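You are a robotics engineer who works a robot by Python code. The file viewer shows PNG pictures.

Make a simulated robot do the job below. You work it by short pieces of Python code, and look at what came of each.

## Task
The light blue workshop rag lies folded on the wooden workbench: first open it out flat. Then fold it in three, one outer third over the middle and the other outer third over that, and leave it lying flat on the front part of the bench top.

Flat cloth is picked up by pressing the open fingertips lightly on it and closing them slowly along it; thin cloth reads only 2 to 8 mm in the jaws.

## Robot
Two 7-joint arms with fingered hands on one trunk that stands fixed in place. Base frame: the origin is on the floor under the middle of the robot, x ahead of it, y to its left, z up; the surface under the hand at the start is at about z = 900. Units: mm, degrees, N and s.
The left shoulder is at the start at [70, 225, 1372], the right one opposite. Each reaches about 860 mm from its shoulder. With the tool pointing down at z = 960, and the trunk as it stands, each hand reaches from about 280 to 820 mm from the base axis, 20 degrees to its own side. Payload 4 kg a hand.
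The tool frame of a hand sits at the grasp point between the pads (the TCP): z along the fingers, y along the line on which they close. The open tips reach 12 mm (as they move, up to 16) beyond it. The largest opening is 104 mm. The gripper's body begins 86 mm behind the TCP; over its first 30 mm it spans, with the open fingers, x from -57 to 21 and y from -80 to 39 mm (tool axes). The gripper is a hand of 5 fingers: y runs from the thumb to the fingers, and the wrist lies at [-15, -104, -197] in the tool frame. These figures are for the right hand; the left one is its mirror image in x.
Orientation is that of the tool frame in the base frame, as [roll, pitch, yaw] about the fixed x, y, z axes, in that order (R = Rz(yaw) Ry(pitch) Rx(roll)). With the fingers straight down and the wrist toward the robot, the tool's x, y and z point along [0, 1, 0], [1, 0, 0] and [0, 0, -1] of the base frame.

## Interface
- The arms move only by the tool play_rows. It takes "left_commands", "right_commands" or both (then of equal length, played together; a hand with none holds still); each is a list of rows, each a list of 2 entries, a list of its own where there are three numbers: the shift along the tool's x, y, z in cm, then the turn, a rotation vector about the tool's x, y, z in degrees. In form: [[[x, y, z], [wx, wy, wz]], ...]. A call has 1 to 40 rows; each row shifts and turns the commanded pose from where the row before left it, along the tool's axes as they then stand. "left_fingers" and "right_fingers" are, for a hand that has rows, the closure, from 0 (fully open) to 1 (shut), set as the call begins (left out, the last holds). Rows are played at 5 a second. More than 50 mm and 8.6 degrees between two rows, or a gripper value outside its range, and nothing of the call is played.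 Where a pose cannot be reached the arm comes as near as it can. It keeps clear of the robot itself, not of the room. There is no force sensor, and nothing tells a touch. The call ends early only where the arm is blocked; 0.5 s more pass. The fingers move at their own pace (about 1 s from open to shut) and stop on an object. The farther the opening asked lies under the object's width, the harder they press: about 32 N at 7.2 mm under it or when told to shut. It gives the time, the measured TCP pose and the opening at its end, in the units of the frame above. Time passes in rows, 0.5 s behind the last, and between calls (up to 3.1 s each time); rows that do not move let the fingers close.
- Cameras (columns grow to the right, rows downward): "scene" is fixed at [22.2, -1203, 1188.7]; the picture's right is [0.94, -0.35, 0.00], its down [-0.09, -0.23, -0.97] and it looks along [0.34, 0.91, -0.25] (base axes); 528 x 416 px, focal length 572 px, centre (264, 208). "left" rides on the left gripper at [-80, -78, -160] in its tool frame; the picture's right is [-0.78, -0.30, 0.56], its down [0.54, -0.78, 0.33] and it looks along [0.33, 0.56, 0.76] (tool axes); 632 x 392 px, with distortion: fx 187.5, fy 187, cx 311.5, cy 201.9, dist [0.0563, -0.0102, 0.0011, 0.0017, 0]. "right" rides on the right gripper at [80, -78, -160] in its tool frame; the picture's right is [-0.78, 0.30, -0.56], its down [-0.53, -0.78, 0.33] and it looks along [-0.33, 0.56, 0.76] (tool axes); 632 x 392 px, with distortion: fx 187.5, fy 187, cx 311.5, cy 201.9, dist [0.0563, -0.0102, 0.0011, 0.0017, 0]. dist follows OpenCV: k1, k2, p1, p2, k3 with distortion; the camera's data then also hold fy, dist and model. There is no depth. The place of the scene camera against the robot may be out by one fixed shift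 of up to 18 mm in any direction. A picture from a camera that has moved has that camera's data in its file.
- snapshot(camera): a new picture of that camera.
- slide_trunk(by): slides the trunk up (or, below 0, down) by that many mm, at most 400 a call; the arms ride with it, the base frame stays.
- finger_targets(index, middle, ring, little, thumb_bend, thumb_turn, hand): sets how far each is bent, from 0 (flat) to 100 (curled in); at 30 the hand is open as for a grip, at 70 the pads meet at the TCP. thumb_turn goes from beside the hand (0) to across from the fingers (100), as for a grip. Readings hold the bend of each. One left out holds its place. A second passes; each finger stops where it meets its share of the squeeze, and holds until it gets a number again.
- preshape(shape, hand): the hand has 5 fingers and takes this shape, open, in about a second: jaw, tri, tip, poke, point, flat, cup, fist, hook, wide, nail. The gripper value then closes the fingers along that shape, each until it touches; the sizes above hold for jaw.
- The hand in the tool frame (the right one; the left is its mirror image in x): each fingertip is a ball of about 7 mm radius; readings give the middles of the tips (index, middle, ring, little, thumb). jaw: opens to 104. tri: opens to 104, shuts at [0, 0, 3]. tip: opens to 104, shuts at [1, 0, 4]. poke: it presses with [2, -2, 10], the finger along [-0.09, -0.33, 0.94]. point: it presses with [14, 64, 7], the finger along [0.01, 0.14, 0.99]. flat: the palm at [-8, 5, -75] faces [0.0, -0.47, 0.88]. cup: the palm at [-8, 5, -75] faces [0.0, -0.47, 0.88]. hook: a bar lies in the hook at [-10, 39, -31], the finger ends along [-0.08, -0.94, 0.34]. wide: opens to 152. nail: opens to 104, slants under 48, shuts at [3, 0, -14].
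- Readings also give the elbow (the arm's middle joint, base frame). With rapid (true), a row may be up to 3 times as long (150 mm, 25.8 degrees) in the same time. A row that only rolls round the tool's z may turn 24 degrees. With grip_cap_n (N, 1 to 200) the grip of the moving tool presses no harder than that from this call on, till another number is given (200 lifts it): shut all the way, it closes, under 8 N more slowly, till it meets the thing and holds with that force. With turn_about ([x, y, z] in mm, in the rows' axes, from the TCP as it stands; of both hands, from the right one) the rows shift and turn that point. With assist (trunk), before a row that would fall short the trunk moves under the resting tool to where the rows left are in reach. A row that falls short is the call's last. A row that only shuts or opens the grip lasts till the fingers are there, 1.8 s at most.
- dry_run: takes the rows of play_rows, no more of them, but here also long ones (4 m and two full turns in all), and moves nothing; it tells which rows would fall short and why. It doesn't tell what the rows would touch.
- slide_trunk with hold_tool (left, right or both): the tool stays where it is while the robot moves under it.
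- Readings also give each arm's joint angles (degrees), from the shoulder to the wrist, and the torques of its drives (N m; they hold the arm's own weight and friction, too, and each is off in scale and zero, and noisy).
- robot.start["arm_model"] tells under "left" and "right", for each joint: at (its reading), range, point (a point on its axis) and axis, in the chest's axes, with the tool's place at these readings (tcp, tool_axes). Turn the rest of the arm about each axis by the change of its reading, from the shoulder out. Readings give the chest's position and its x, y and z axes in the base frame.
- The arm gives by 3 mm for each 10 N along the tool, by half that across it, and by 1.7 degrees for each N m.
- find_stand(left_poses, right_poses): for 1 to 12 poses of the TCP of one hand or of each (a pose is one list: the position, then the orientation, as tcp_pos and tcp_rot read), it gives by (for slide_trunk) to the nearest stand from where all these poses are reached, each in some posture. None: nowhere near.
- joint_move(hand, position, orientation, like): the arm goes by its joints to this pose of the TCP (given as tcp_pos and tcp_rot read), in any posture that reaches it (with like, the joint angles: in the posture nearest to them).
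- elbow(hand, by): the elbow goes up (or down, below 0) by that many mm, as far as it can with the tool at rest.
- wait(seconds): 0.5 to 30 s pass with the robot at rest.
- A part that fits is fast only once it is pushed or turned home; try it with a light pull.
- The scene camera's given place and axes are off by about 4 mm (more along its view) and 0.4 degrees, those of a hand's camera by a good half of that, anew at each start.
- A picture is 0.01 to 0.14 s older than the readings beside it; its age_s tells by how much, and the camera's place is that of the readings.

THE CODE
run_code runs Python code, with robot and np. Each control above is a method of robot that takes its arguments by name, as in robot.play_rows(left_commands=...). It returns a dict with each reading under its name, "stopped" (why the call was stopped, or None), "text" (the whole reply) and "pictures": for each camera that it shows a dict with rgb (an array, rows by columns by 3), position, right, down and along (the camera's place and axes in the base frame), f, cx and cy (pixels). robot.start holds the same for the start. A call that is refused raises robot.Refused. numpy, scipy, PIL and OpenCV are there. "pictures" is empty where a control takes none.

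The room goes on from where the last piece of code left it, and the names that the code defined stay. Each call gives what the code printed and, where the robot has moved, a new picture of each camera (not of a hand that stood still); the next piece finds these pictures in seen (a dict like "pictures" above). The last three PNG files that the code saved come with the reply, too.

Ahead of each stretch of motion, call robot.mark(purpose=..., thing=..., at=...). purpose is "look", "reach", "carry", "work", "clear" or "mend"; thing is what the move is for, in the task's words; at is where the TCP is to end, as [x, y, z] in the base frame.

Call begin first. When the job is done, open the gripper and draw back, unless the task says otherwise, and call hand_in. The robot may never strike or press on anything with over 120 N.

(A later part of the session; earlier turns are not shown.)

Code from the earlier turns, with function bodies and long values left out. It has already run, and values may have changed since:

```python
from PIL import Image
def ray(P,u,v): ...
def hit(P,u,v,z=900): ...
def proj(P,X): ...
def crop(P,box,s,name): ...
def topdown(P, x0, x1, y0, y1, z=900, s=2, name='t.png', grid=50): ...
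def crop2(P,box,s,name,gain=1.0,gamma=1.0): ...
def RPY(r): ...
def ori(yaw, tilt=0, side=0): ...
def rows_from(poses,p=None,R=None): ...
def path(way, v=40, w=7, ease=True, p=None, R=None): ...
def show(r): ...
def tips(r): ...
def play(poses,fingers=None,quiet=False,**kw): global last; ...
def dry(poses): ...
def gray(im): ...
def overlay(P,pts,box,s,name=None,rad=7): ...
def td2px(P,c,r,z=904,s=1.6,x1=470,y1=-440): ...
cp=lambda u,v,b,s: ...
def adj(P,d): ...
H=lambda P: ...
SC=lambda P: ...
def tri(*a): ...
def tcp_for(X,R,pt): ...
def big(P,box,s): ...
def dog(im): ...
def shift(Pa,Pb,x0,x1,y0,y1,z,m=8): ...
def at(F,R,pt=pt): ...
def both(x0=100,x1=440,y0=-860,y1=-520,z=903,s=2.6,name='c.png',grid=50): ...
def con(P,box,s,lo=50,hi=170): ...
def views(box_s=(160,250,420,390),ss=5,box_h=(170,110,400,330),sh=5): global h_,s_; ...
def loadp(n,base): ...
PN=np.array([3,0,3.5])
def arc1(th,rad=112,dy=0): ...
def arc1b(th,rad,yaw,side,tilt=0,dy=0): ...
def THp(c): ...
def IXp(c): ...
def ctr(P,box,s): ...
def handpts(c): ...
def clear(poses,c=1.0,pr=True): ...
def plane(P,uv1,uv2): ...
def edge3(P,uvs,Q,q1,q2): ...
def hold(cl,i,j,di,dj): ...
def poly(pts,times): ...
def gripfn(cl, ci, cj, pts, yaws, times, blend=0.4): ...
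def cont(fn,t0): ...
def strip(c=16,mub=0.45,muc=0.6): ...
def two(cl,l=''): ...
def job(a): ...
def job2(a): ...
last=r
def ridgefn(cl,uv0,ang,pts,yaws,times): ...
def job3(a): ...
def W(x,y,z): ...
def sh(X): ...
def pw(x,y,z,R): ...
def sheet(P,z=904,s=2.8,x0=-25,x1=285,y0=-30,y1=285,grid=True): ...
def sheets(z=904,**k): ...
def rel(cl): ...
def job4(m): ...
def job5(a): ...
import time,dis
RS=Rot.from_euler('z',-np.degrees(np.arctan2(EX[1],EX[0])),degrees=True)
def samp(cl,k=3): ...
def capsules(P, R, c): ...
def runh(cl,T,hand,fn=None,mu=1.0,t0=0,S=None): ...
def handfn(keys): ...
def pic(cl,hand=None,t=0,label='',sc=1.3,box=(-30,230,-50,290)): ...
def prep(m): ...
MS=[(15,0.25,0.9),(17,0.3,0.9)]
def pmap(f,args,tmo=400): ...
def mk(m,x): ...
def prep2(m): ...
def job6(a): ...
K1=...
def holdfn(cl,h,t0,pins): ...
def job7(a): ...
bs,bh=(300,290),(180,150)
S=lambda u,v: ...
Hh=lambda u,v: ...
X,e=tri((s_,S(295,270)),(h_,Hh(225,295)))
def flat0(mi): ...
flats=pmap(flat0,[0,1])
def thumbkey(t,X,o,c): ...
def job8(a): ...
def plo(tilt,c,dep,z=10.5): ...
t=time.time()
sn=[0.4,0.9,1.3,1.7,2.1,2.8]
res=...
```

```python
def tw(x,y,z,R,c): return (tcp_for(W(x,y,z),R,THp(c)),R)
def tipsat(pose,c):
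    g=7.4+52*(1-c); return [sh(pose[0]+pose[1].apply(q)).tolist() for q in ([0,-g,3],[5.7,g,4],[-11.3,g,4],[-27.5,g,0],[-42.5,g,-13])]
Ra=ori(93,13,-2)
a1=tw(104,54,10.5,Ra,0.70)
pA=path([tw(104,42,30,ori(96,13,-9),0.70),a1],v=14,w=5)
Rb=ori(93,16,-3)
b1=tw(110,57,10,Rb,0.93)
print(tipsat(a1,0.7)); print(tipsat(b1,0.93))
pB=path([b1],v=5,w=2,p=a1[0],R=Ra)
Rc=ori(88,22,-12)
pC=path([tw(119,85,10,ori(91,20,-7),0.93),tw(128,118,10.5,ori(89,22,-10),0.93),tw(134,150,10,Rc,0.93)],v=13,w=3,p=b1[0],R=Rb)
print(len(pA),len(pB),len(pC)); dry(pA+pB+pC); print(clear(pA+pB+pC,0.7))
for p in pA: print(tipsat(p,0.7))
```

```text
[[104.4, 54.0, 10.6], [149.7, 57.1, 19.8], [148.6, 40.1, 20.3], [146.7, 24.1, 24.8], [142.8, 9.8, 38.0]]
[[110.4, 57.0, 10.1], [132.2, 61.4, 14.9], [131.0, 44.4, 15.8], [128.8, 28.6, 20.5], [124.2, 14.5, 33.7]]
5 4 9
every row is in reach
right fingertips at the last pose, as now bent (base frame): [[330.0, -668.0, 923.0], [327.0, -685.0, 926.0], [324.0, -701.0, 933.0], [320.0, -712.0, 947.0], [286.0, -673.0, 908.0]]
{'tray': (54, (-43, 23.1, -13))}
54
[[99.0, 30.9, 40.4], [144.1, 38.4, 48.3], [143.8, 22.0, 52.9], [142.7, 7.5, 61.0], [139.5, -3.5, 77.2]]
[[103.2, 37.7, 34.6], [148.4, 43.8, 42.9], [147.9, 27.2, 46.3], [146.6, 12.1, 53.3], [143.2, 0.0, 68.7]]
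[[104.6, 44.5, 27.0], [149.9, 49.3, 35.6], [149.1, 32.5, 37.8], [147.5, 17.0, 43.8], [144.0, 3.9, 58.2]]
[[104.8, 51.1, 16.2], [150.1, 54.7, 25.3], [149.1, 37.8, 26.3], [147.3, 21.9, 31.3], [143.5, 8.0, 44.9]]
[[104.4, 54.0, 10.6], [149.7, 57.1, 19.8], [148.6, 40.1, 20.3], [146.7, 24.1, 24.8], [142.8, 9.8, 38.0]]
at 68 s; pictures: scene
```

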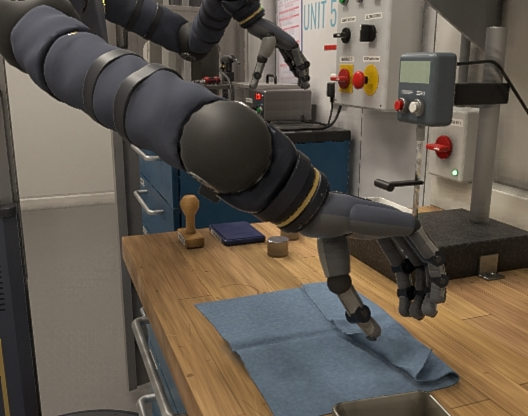

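```python
Ra=ori(93,12,2); a1=tw(107,58,10.5,Ra,0.70)
pA=path([tw(106,46,30,ori(96,12.5,-7),0.70),a1],v=14,w=5.5)
Rb=ori(93,16,1); b1=tw(111,60,10,Rb,0.93)
pB=path([b1],v=4,w=2,p=a1[0],R=Ra)
print(tipsat(a1,0.7)); print(tipsat(b1,0.93),len(pA),len(pB))
d=robot.dry_run(right_commands=rows_from(pA+pB)); print(d['text'][:200]); assert 'every row is in reach' in d['text']; assert clear(pA+pB,0.7)>15
robot.mark(purpose='reach',thing='edge of the first outer third of the rag',at=[float(v) for v in b1[0]])
play(pA,quiet=True); print([sh(t).tolist() for t in tips(last)])
play(pB+[b1]*2,fingers=0.93); print([sh(t).tolist() for t in tips(last)])
views(box_s=(300,290,480,410),ss=8,box_h=(200,140,360,290),sh=7)
```

```text
[[107.4, 58.0, 10.6], [152.8, 61.1, 19.4], [152.0, 44.2, 18.8], [150.3, 27.9, 22.1], [146.8, 12.6, 34.3]]
[[111.4, 60.0, 10.1], [133.1, 64.5, 15.3], [132.3, 47.5, 15.0], [130.3, 31.3, 18.6], [125.9, 16.3, 30.9]] 6 4
every row is in reach
right fingertips at the last pose, as now bent (base frame): [[317.0, -757.0, 921.0], [317.0, -774.0, 920.0], [318.0, -791.0, 924.0], [317.0, -805.0, 936.0], [273.0, -765.0, 909.
{'tray': (55, (-43, 23.1, -13))}
[[152.8, 64.9, 19.9], [151.3, 48.0, 20.0], [150.5, 30.7, 23.2], [149.1, 16.4, 34.5], [107.2, 61.8, 12.1]]
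t 71.3 stopped None tcp [294.7, -764.5, 917.9] [164.2, -1.1, 93.3] w 11.2 cmd [ 294.  -765.8  918. ]
  joints [4.3, 61.1, 15.1, 9.4, 123.2, -69.0, -105.1] elbow [99.0, -517.0, 1220.1] chest [0.1, -0.7, 1372.0]
  torq [3.43, 20.47, 2.16, 2.41, 0.91, -0.32, -0.18] bend [69.0, 68.0, 69.0, 69.0, 66.0, 100.0]
  tips(base) [[304.7, -757.4, 917.6], [306.4, -775.2, 917.6], [303.2, -792.6, 918.7], [303.8, -807.1, 930.8], [289.0, -765.7, 915.4]]
[[132.7, 66.5, 15.6], [132.5, 48.6, 15.6], [127.4, 31.7, 16.7], [126.4, 17.2, 28.8], [116.2, 60.0, 13.4]]
at 72 s; pictures: scene, right, a.png, b.png
```

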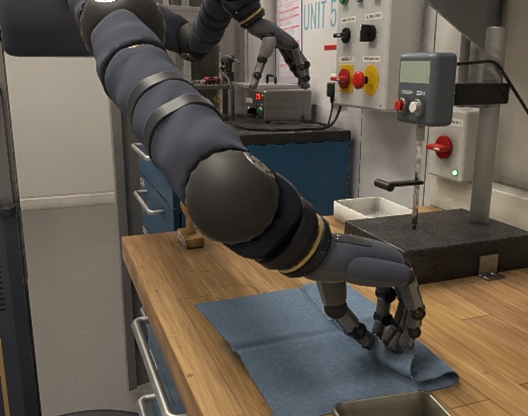

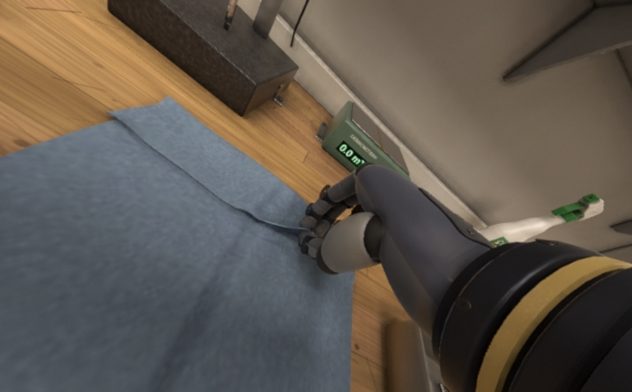

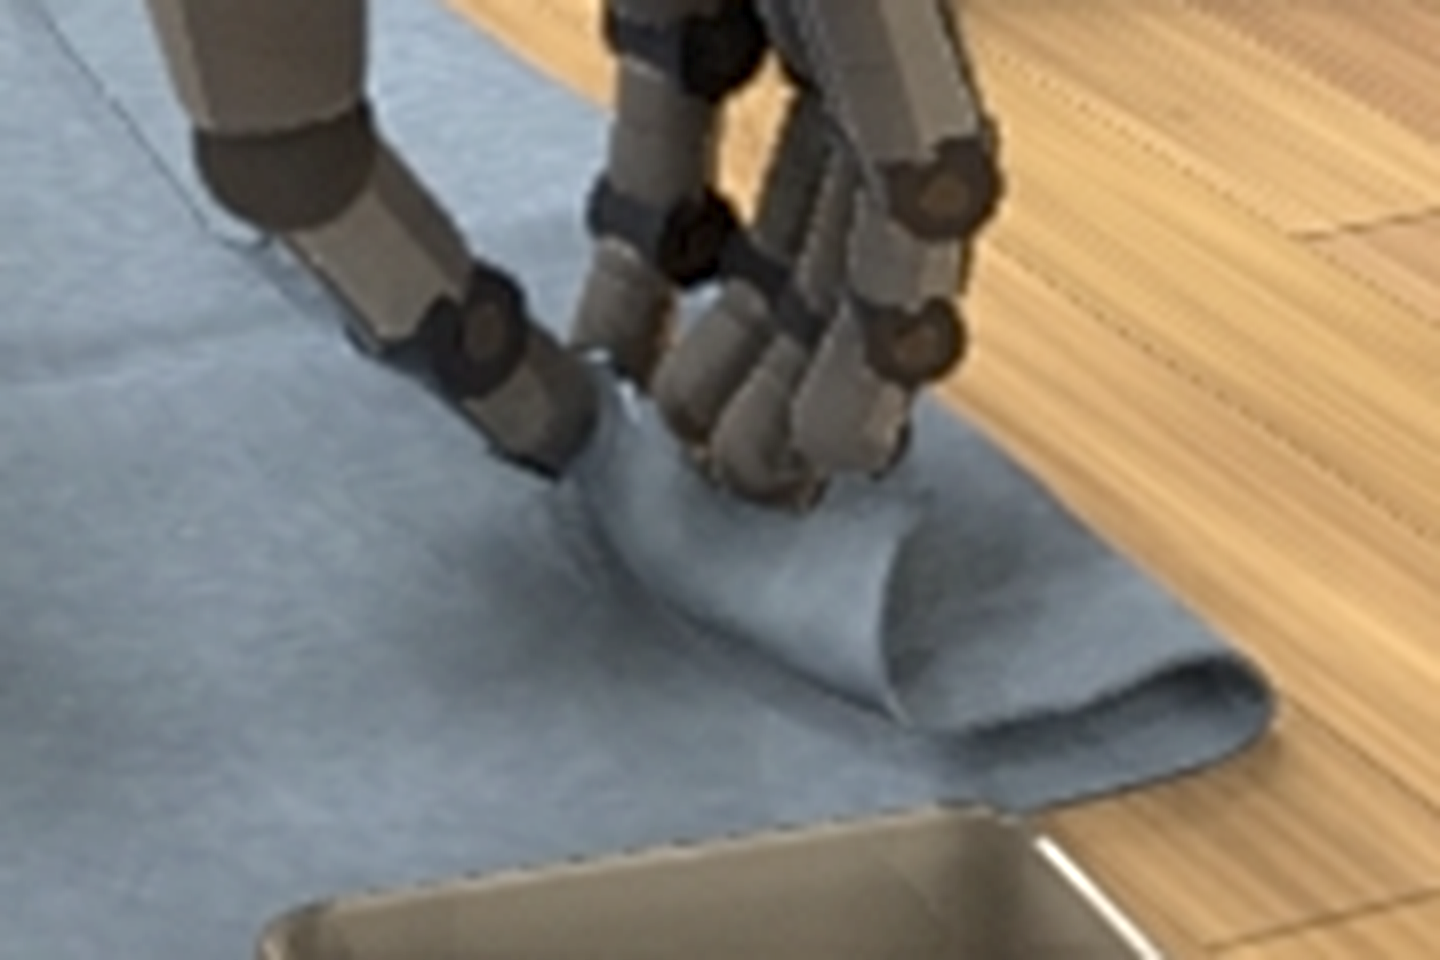

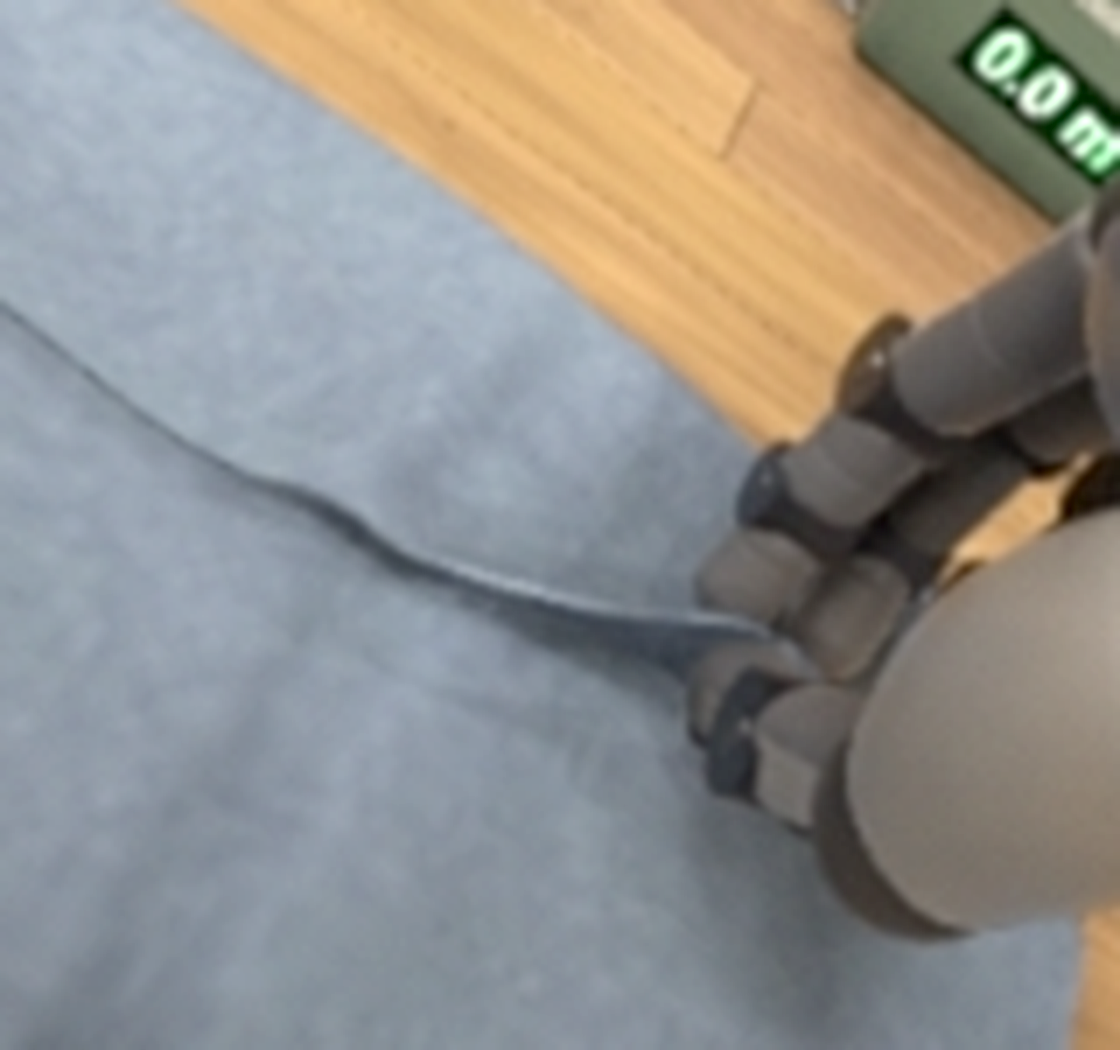

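```python
r=robot.snapshot(camera='right'); print({k:v for k,v in r.items() if k.startswith('right') or k=='clock'})
print(last['right_fingertips'])
bs,bh=(300,290),(200,140)
print(sh(tri((s_,cp(600,352,bs,8)),(h_,cp(760,628,bh,7)))[0]), tri((s_,cp(600,352,bs,8)),(h_,cp(760,628,bh,7)))[1])
a=overlay(s_,tips(last),(340,310,440,390),10); b=overlay(h_,tips(last),(260,190,340,270),10)
Image.fromarray(np.hstack([a,b])).save('a.png'); sheets()
```

```text
{}
[[6.5, 9.9, 3.2], [-11.4, 10.6, 3.1], [-28.5, 7.0, 0.6], [-42.8, 10.1, -11.4], [-0.9, -6.2, 0.8]]
[125.4  64.   19.2] [0.6, 0.6]
at 72 s; pictures: a.png, c.png
```

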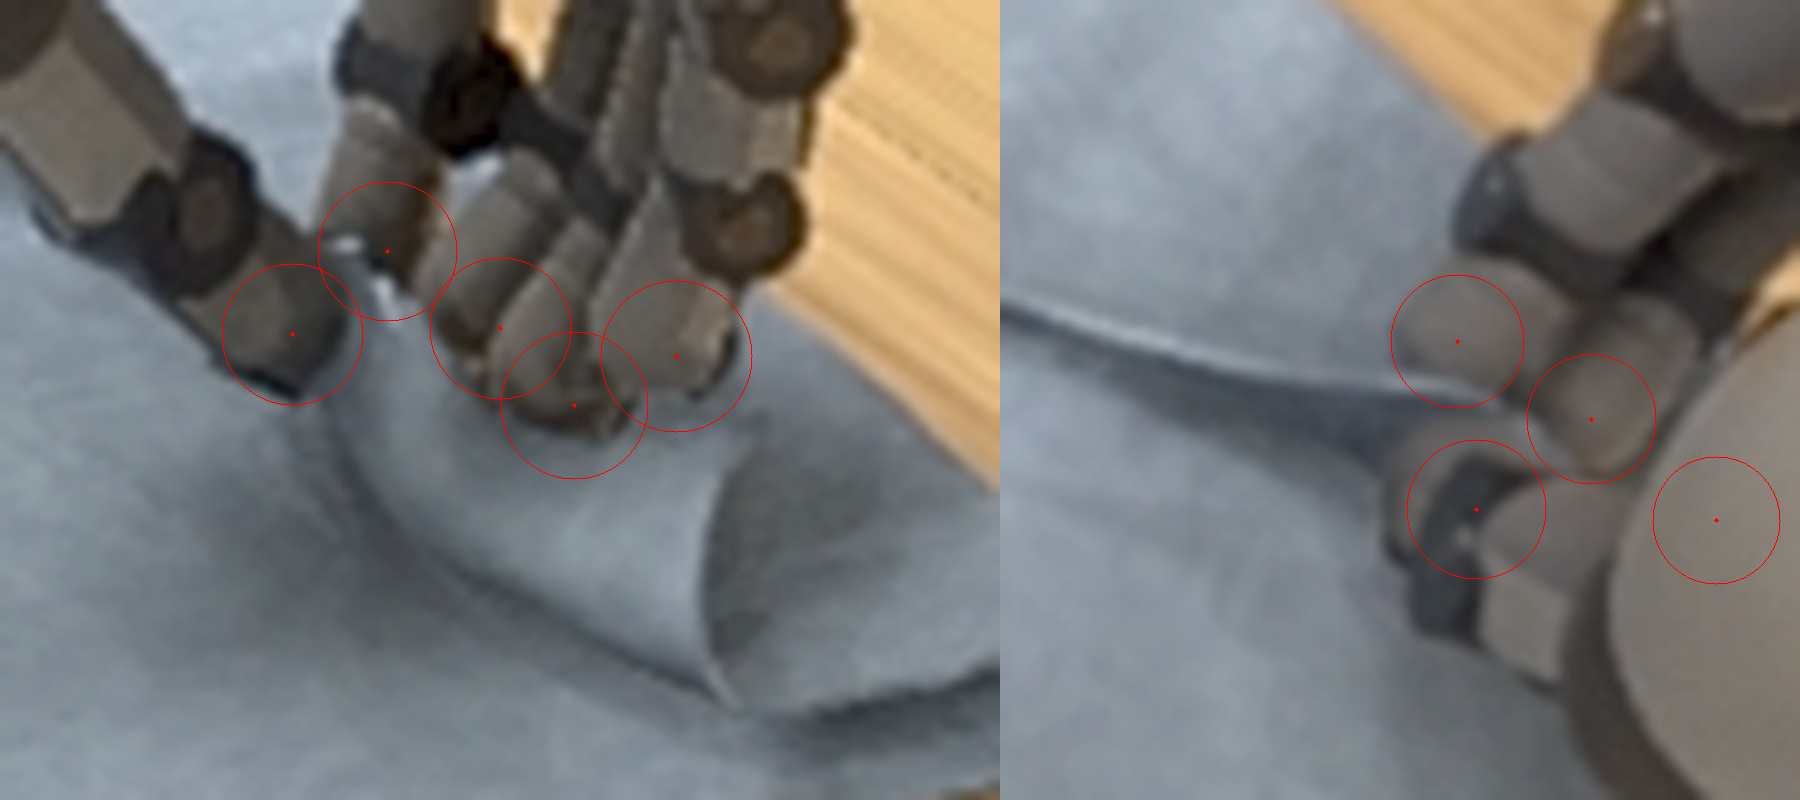

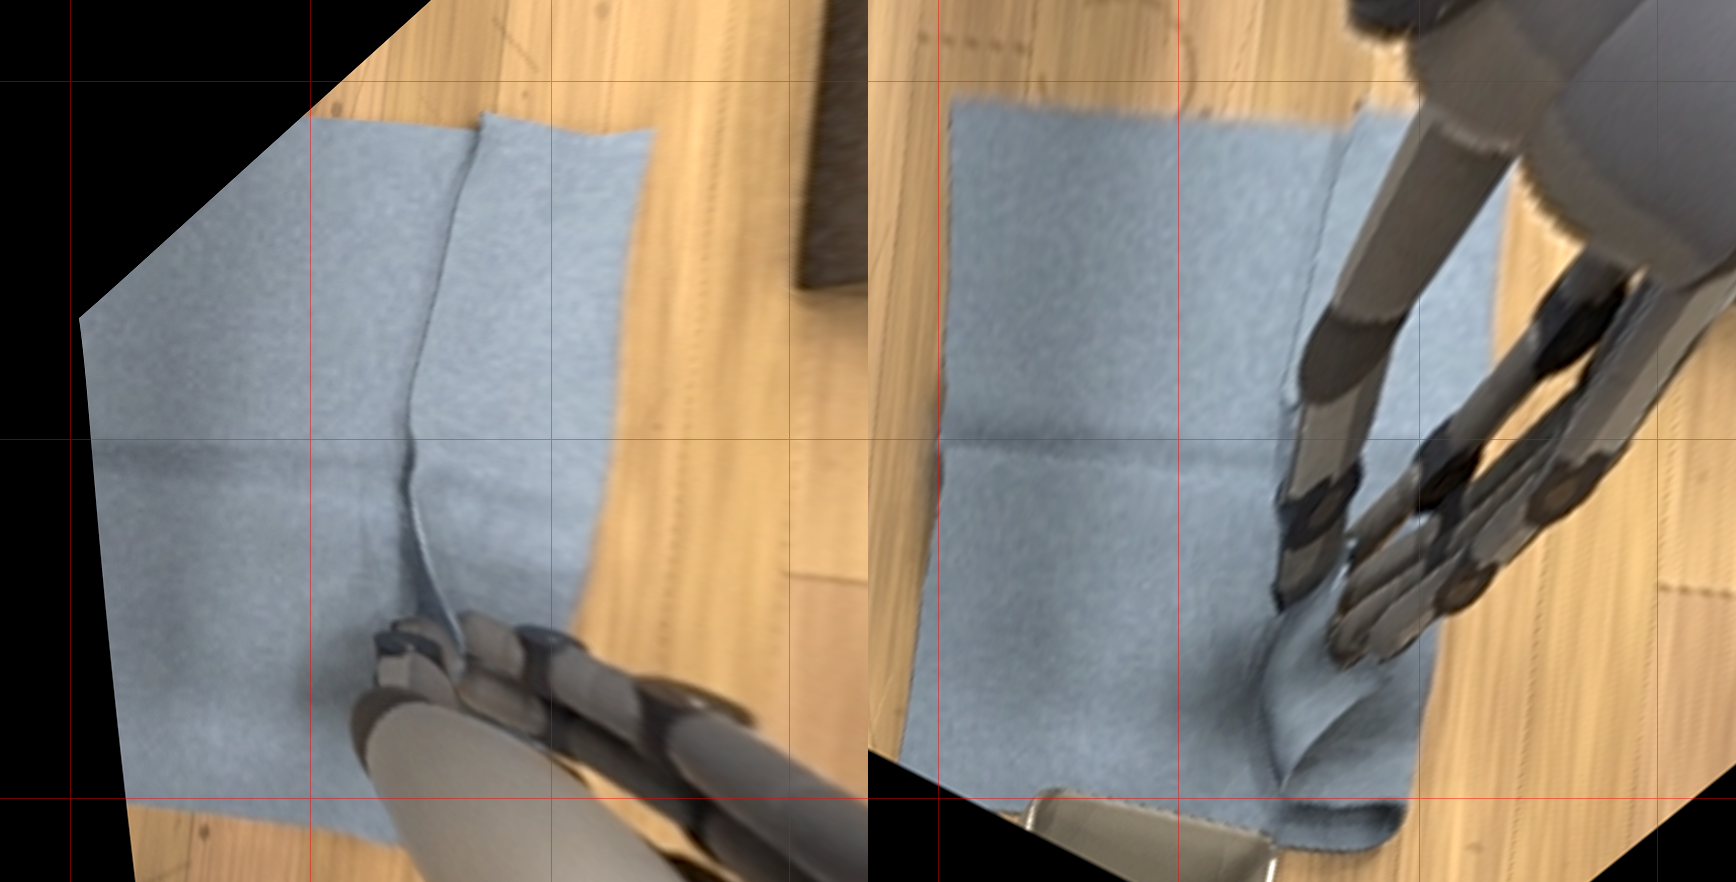

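```python
Rc=ori(90,17,-7)
pC=path([tw(116.5,70,9,ori(92,15,-1),0.93),tw(123,94,9,Rc,0.93)],v=8,w=2.5)
d=robot.dry_run(right_commands=rows_from(pC)); print(len(pC),d['text'][:30]); assert 'every row is in reach' in d['text']; assert clear(pC,0.9)>15
robot.mark(purpose='reach',thing='edge of the first outer third of the rag',at=[float(v) for v in pC[-1][0]])
play(pC); print([sh(t).tolist() for t in tips(last)])
views(box_s=(290,280,470,400),ss=8,box_h=(200,140,360,290),sh=7)
```

```text
7 every row is in reach
right fi
{}
t 73.3 stopped None tcp [302.0, -730.0, 916.7] [162.7, 6.6, 88.0] w 11.0 cmd [ 302.1 -730.8  917.2]
  joints [-33.2, 51.5, 32.9, 56.7, 126.3, -40.0, -90.3] elbow [-24.2, -490.8, 1199.0] chest [0.4, -0.6, 1372.1]
  torq [0.27, 15.06, 6.14, 2.56, 0.8, -0.02, -0.23] bend [69.0, 68.0, 70.0, 69.0, 67.0, 100.0]
  tips(base) [[312.6, -723.9, 915.8], [312.6, -741.7, 918.2], [309.2, -758.3, 922.3], [306.8, -771.1, 935.4], [296.3, -731.0, 914.2]]
[[144.3, 98.9, 13.8], [142.3, 81.3, 16.2], [137.1, 65.1, 20.3], [133.4, 52.7, 33.4], [127.2, 93.7, 12.2]]
at 74 s; pictures: scene, right, a.png, b.png
```

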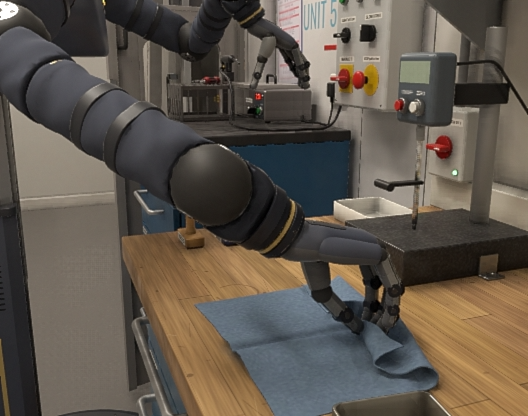

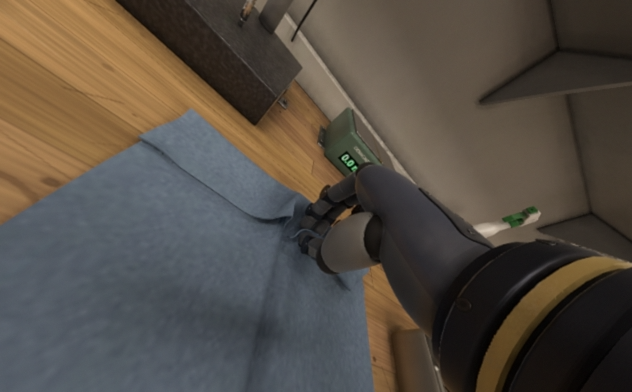

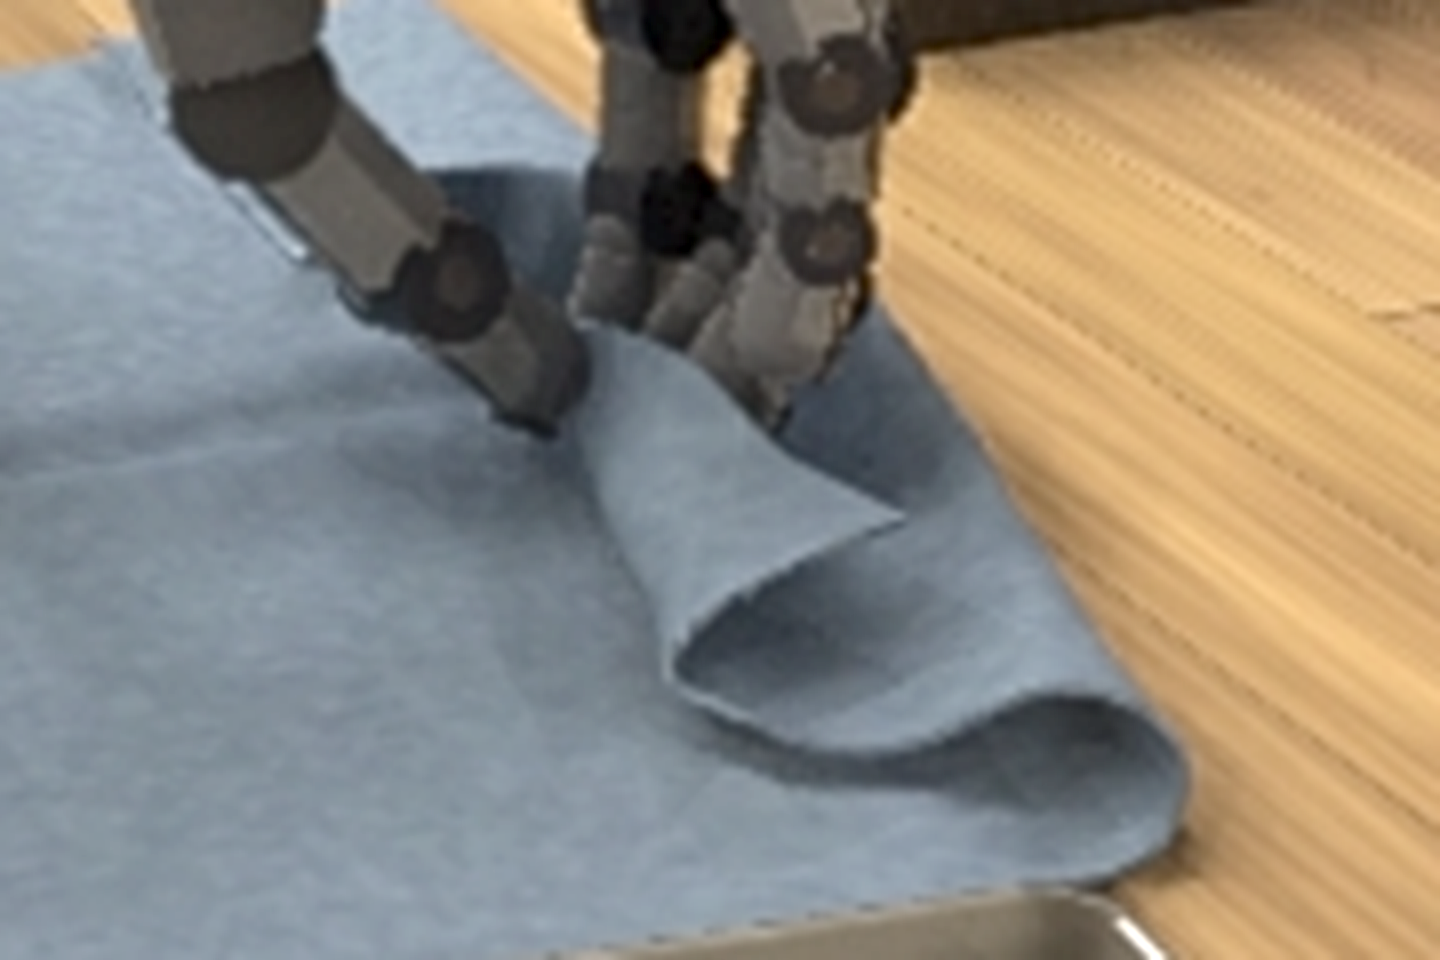

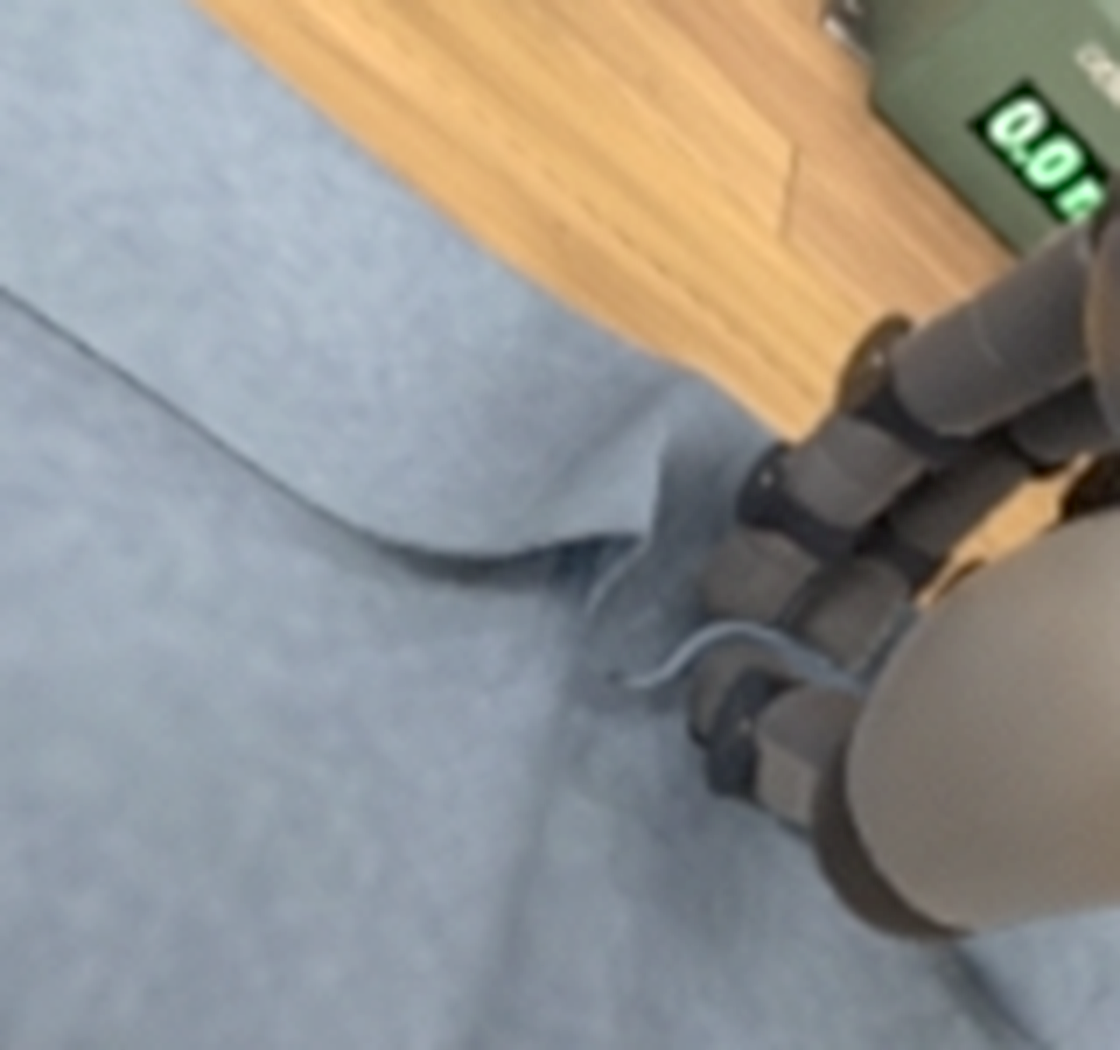

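```python
sheets()
Image.fromarray(con(h_,(120,90,380,330),5,50,170)).save('b.png')
crop2(s_,(180,260,460,416),6,'a.png',1.2,0.8)
```

```text
at 74 s; pictures: c.png, b.png, a.png
```

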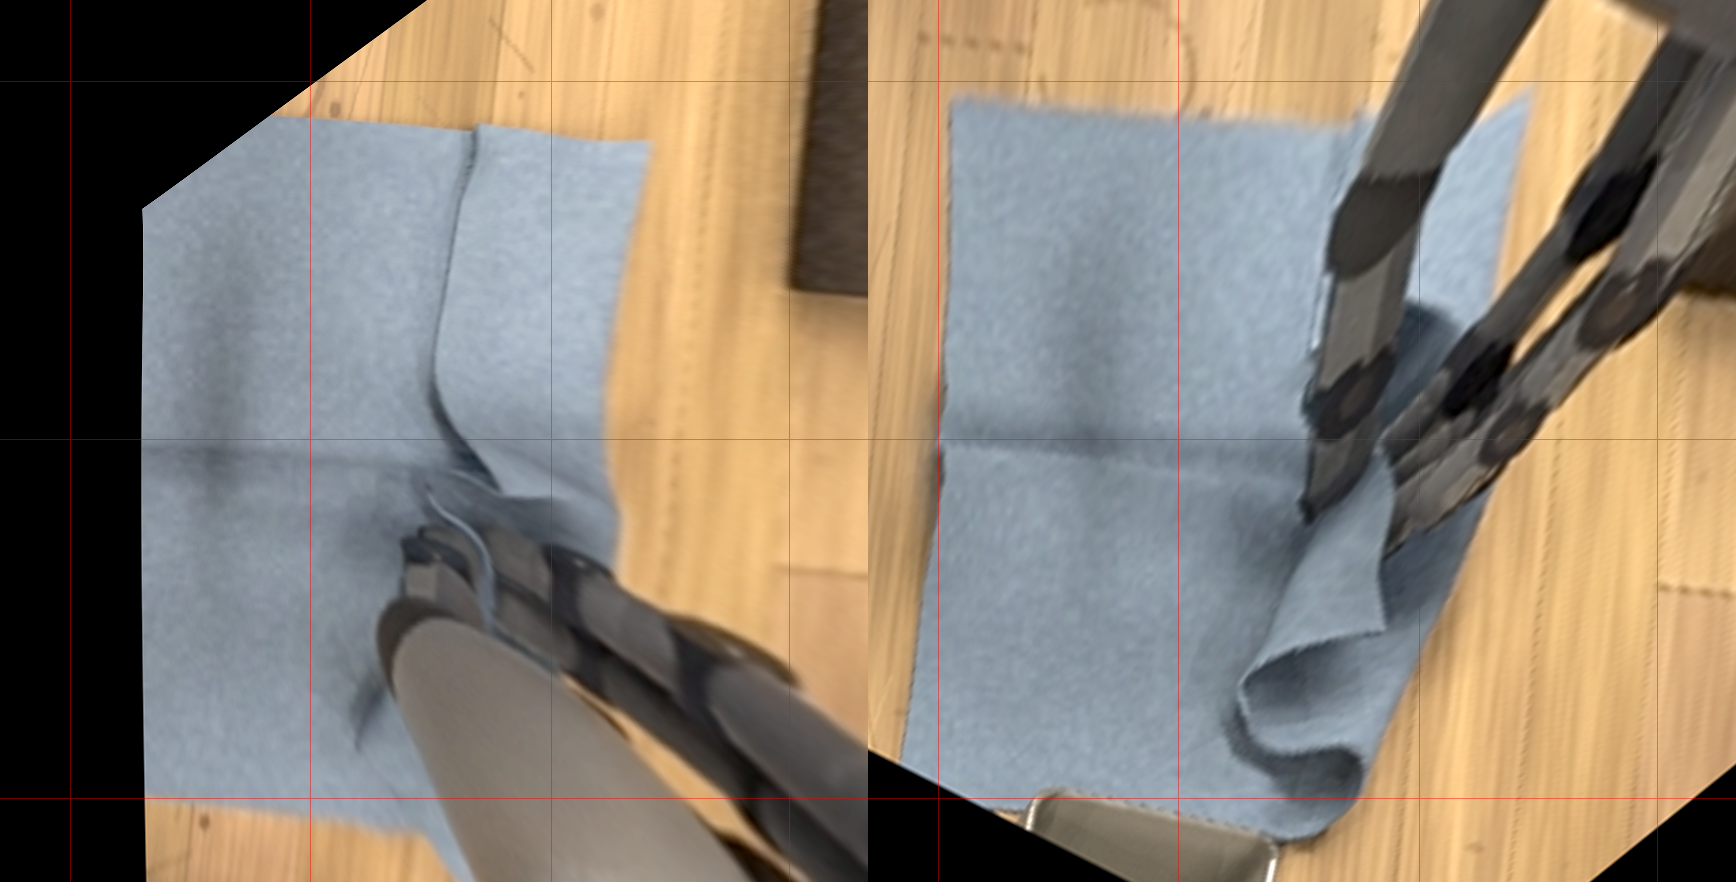

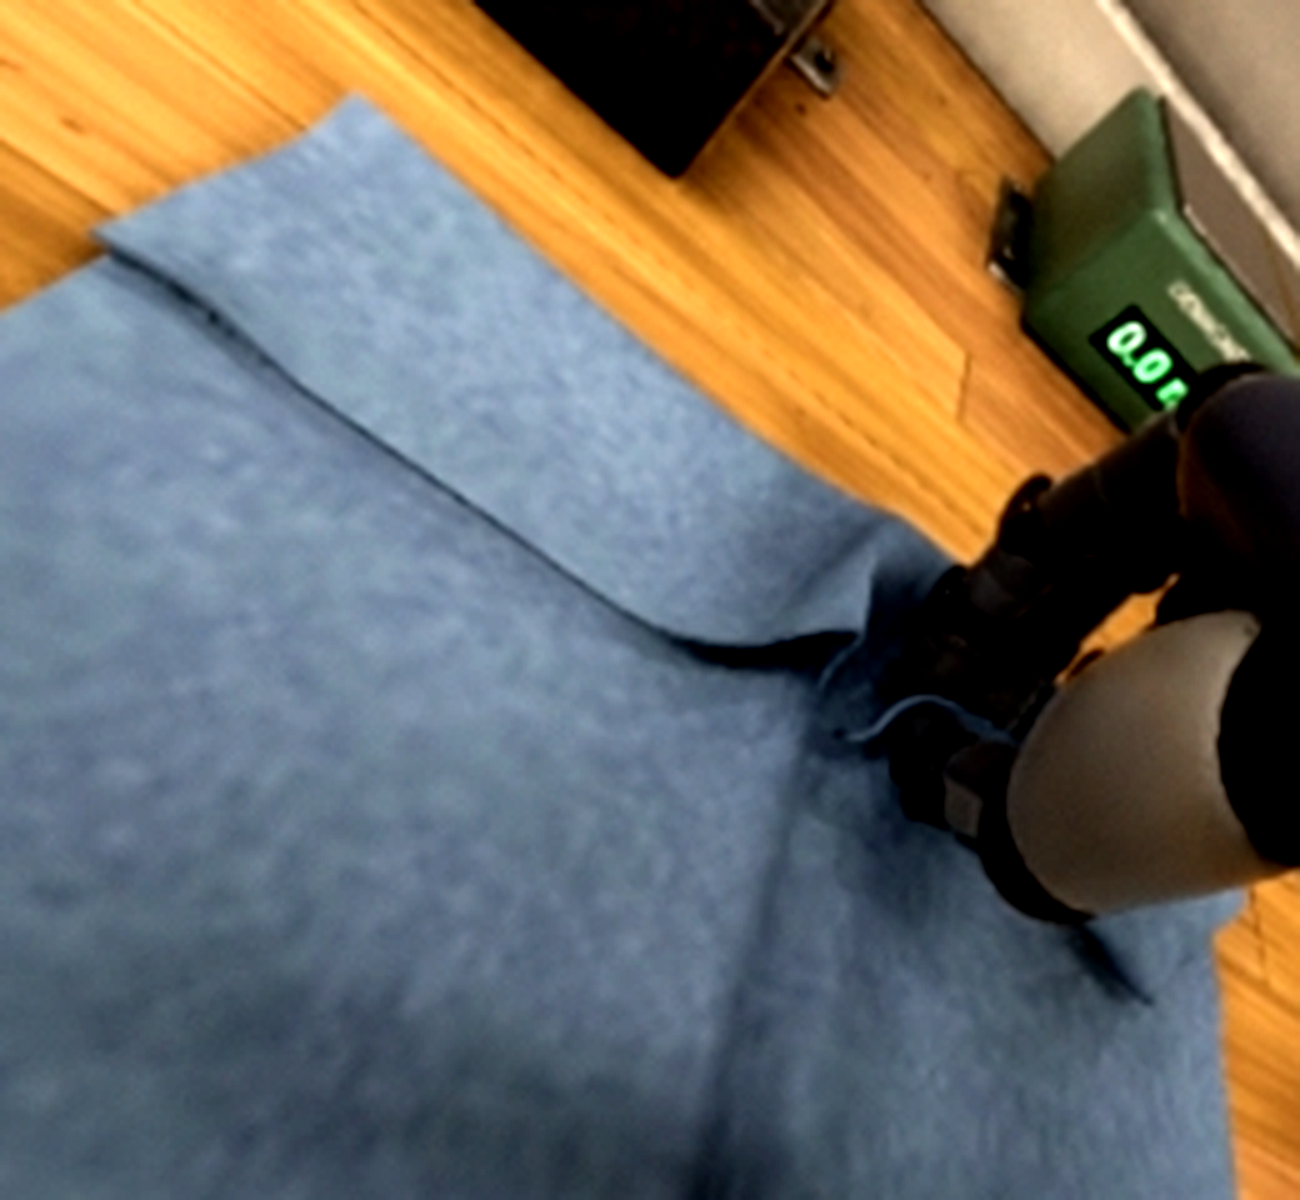

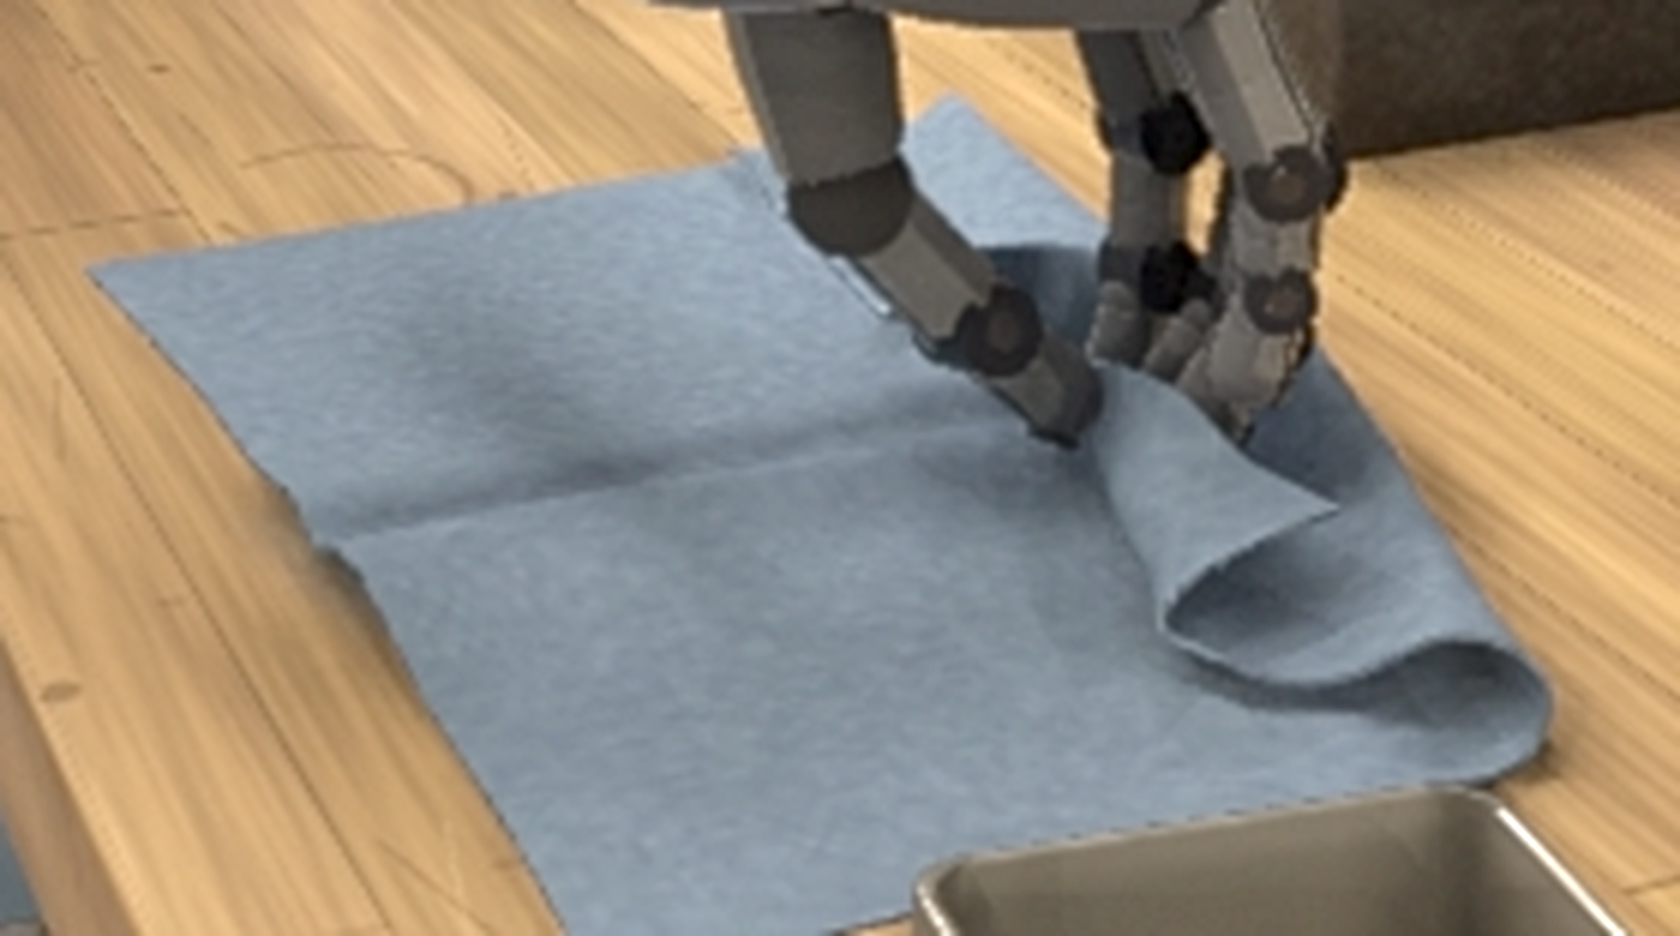

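```python
Rd=ori(90,20,-8)
pD=path([tw(118,73,10,Rd,0.93)],v=8,w=2.5)
d=robot.dry_run(right_commands=rows_from(pD)); print(len(pD),d['text'][:30]); assert 'every row is in reach' in d['text']; assert clear(pD,0.9)>15
robot.mark(purpose='mend',thing='first outer third of the rag',at=[float(v) for v in pD[-1][0]])
play(pD); print([sh(t).tolist() for t in tips(last)])
views(box_s=(270,270,470,400),ss=8,box_h=(160,110,360,290),sh=6); sheets()
```

```text
5 every row is in reach
right fi
{}
t 75.0 stopped None tcp [299.0, -751.6, 918.1] [160.1, 7.4, 87.0] w 11.0 cmd [ 299.1 -752.2  918.7]
  joints [-28.5, 51.8, 33.2, 48.9, 129.8, -44.0, -97.4] elbow [-8.3, -491.1, 1194.0] chest [0.5, -0.6, 1371.8]
  torq [0.27, 16.13, 5.31, 2.94, 0.76, -0.05, -0.21] bend [69.0, 68.0, 70.0, 69.0, 67.0, 100.0]
  tips(base) [[309.7, -745.7, 917.6], [309.4, -763.4, 920.3], [305.6, -779.9, 924.5], [302.5, -792.5, 937.7], [293.4, -752.6, 915.4]]
[[139.0, 77.6, 15.6], [136.8, 60.1, 18.3], [131.2, 44.1, 22.5], [126.7, 31.9, 35.7], [122.0, 72.6, 13.4]]
at 75 s; pictures: scene, right, a.png, b.png, c.png
```

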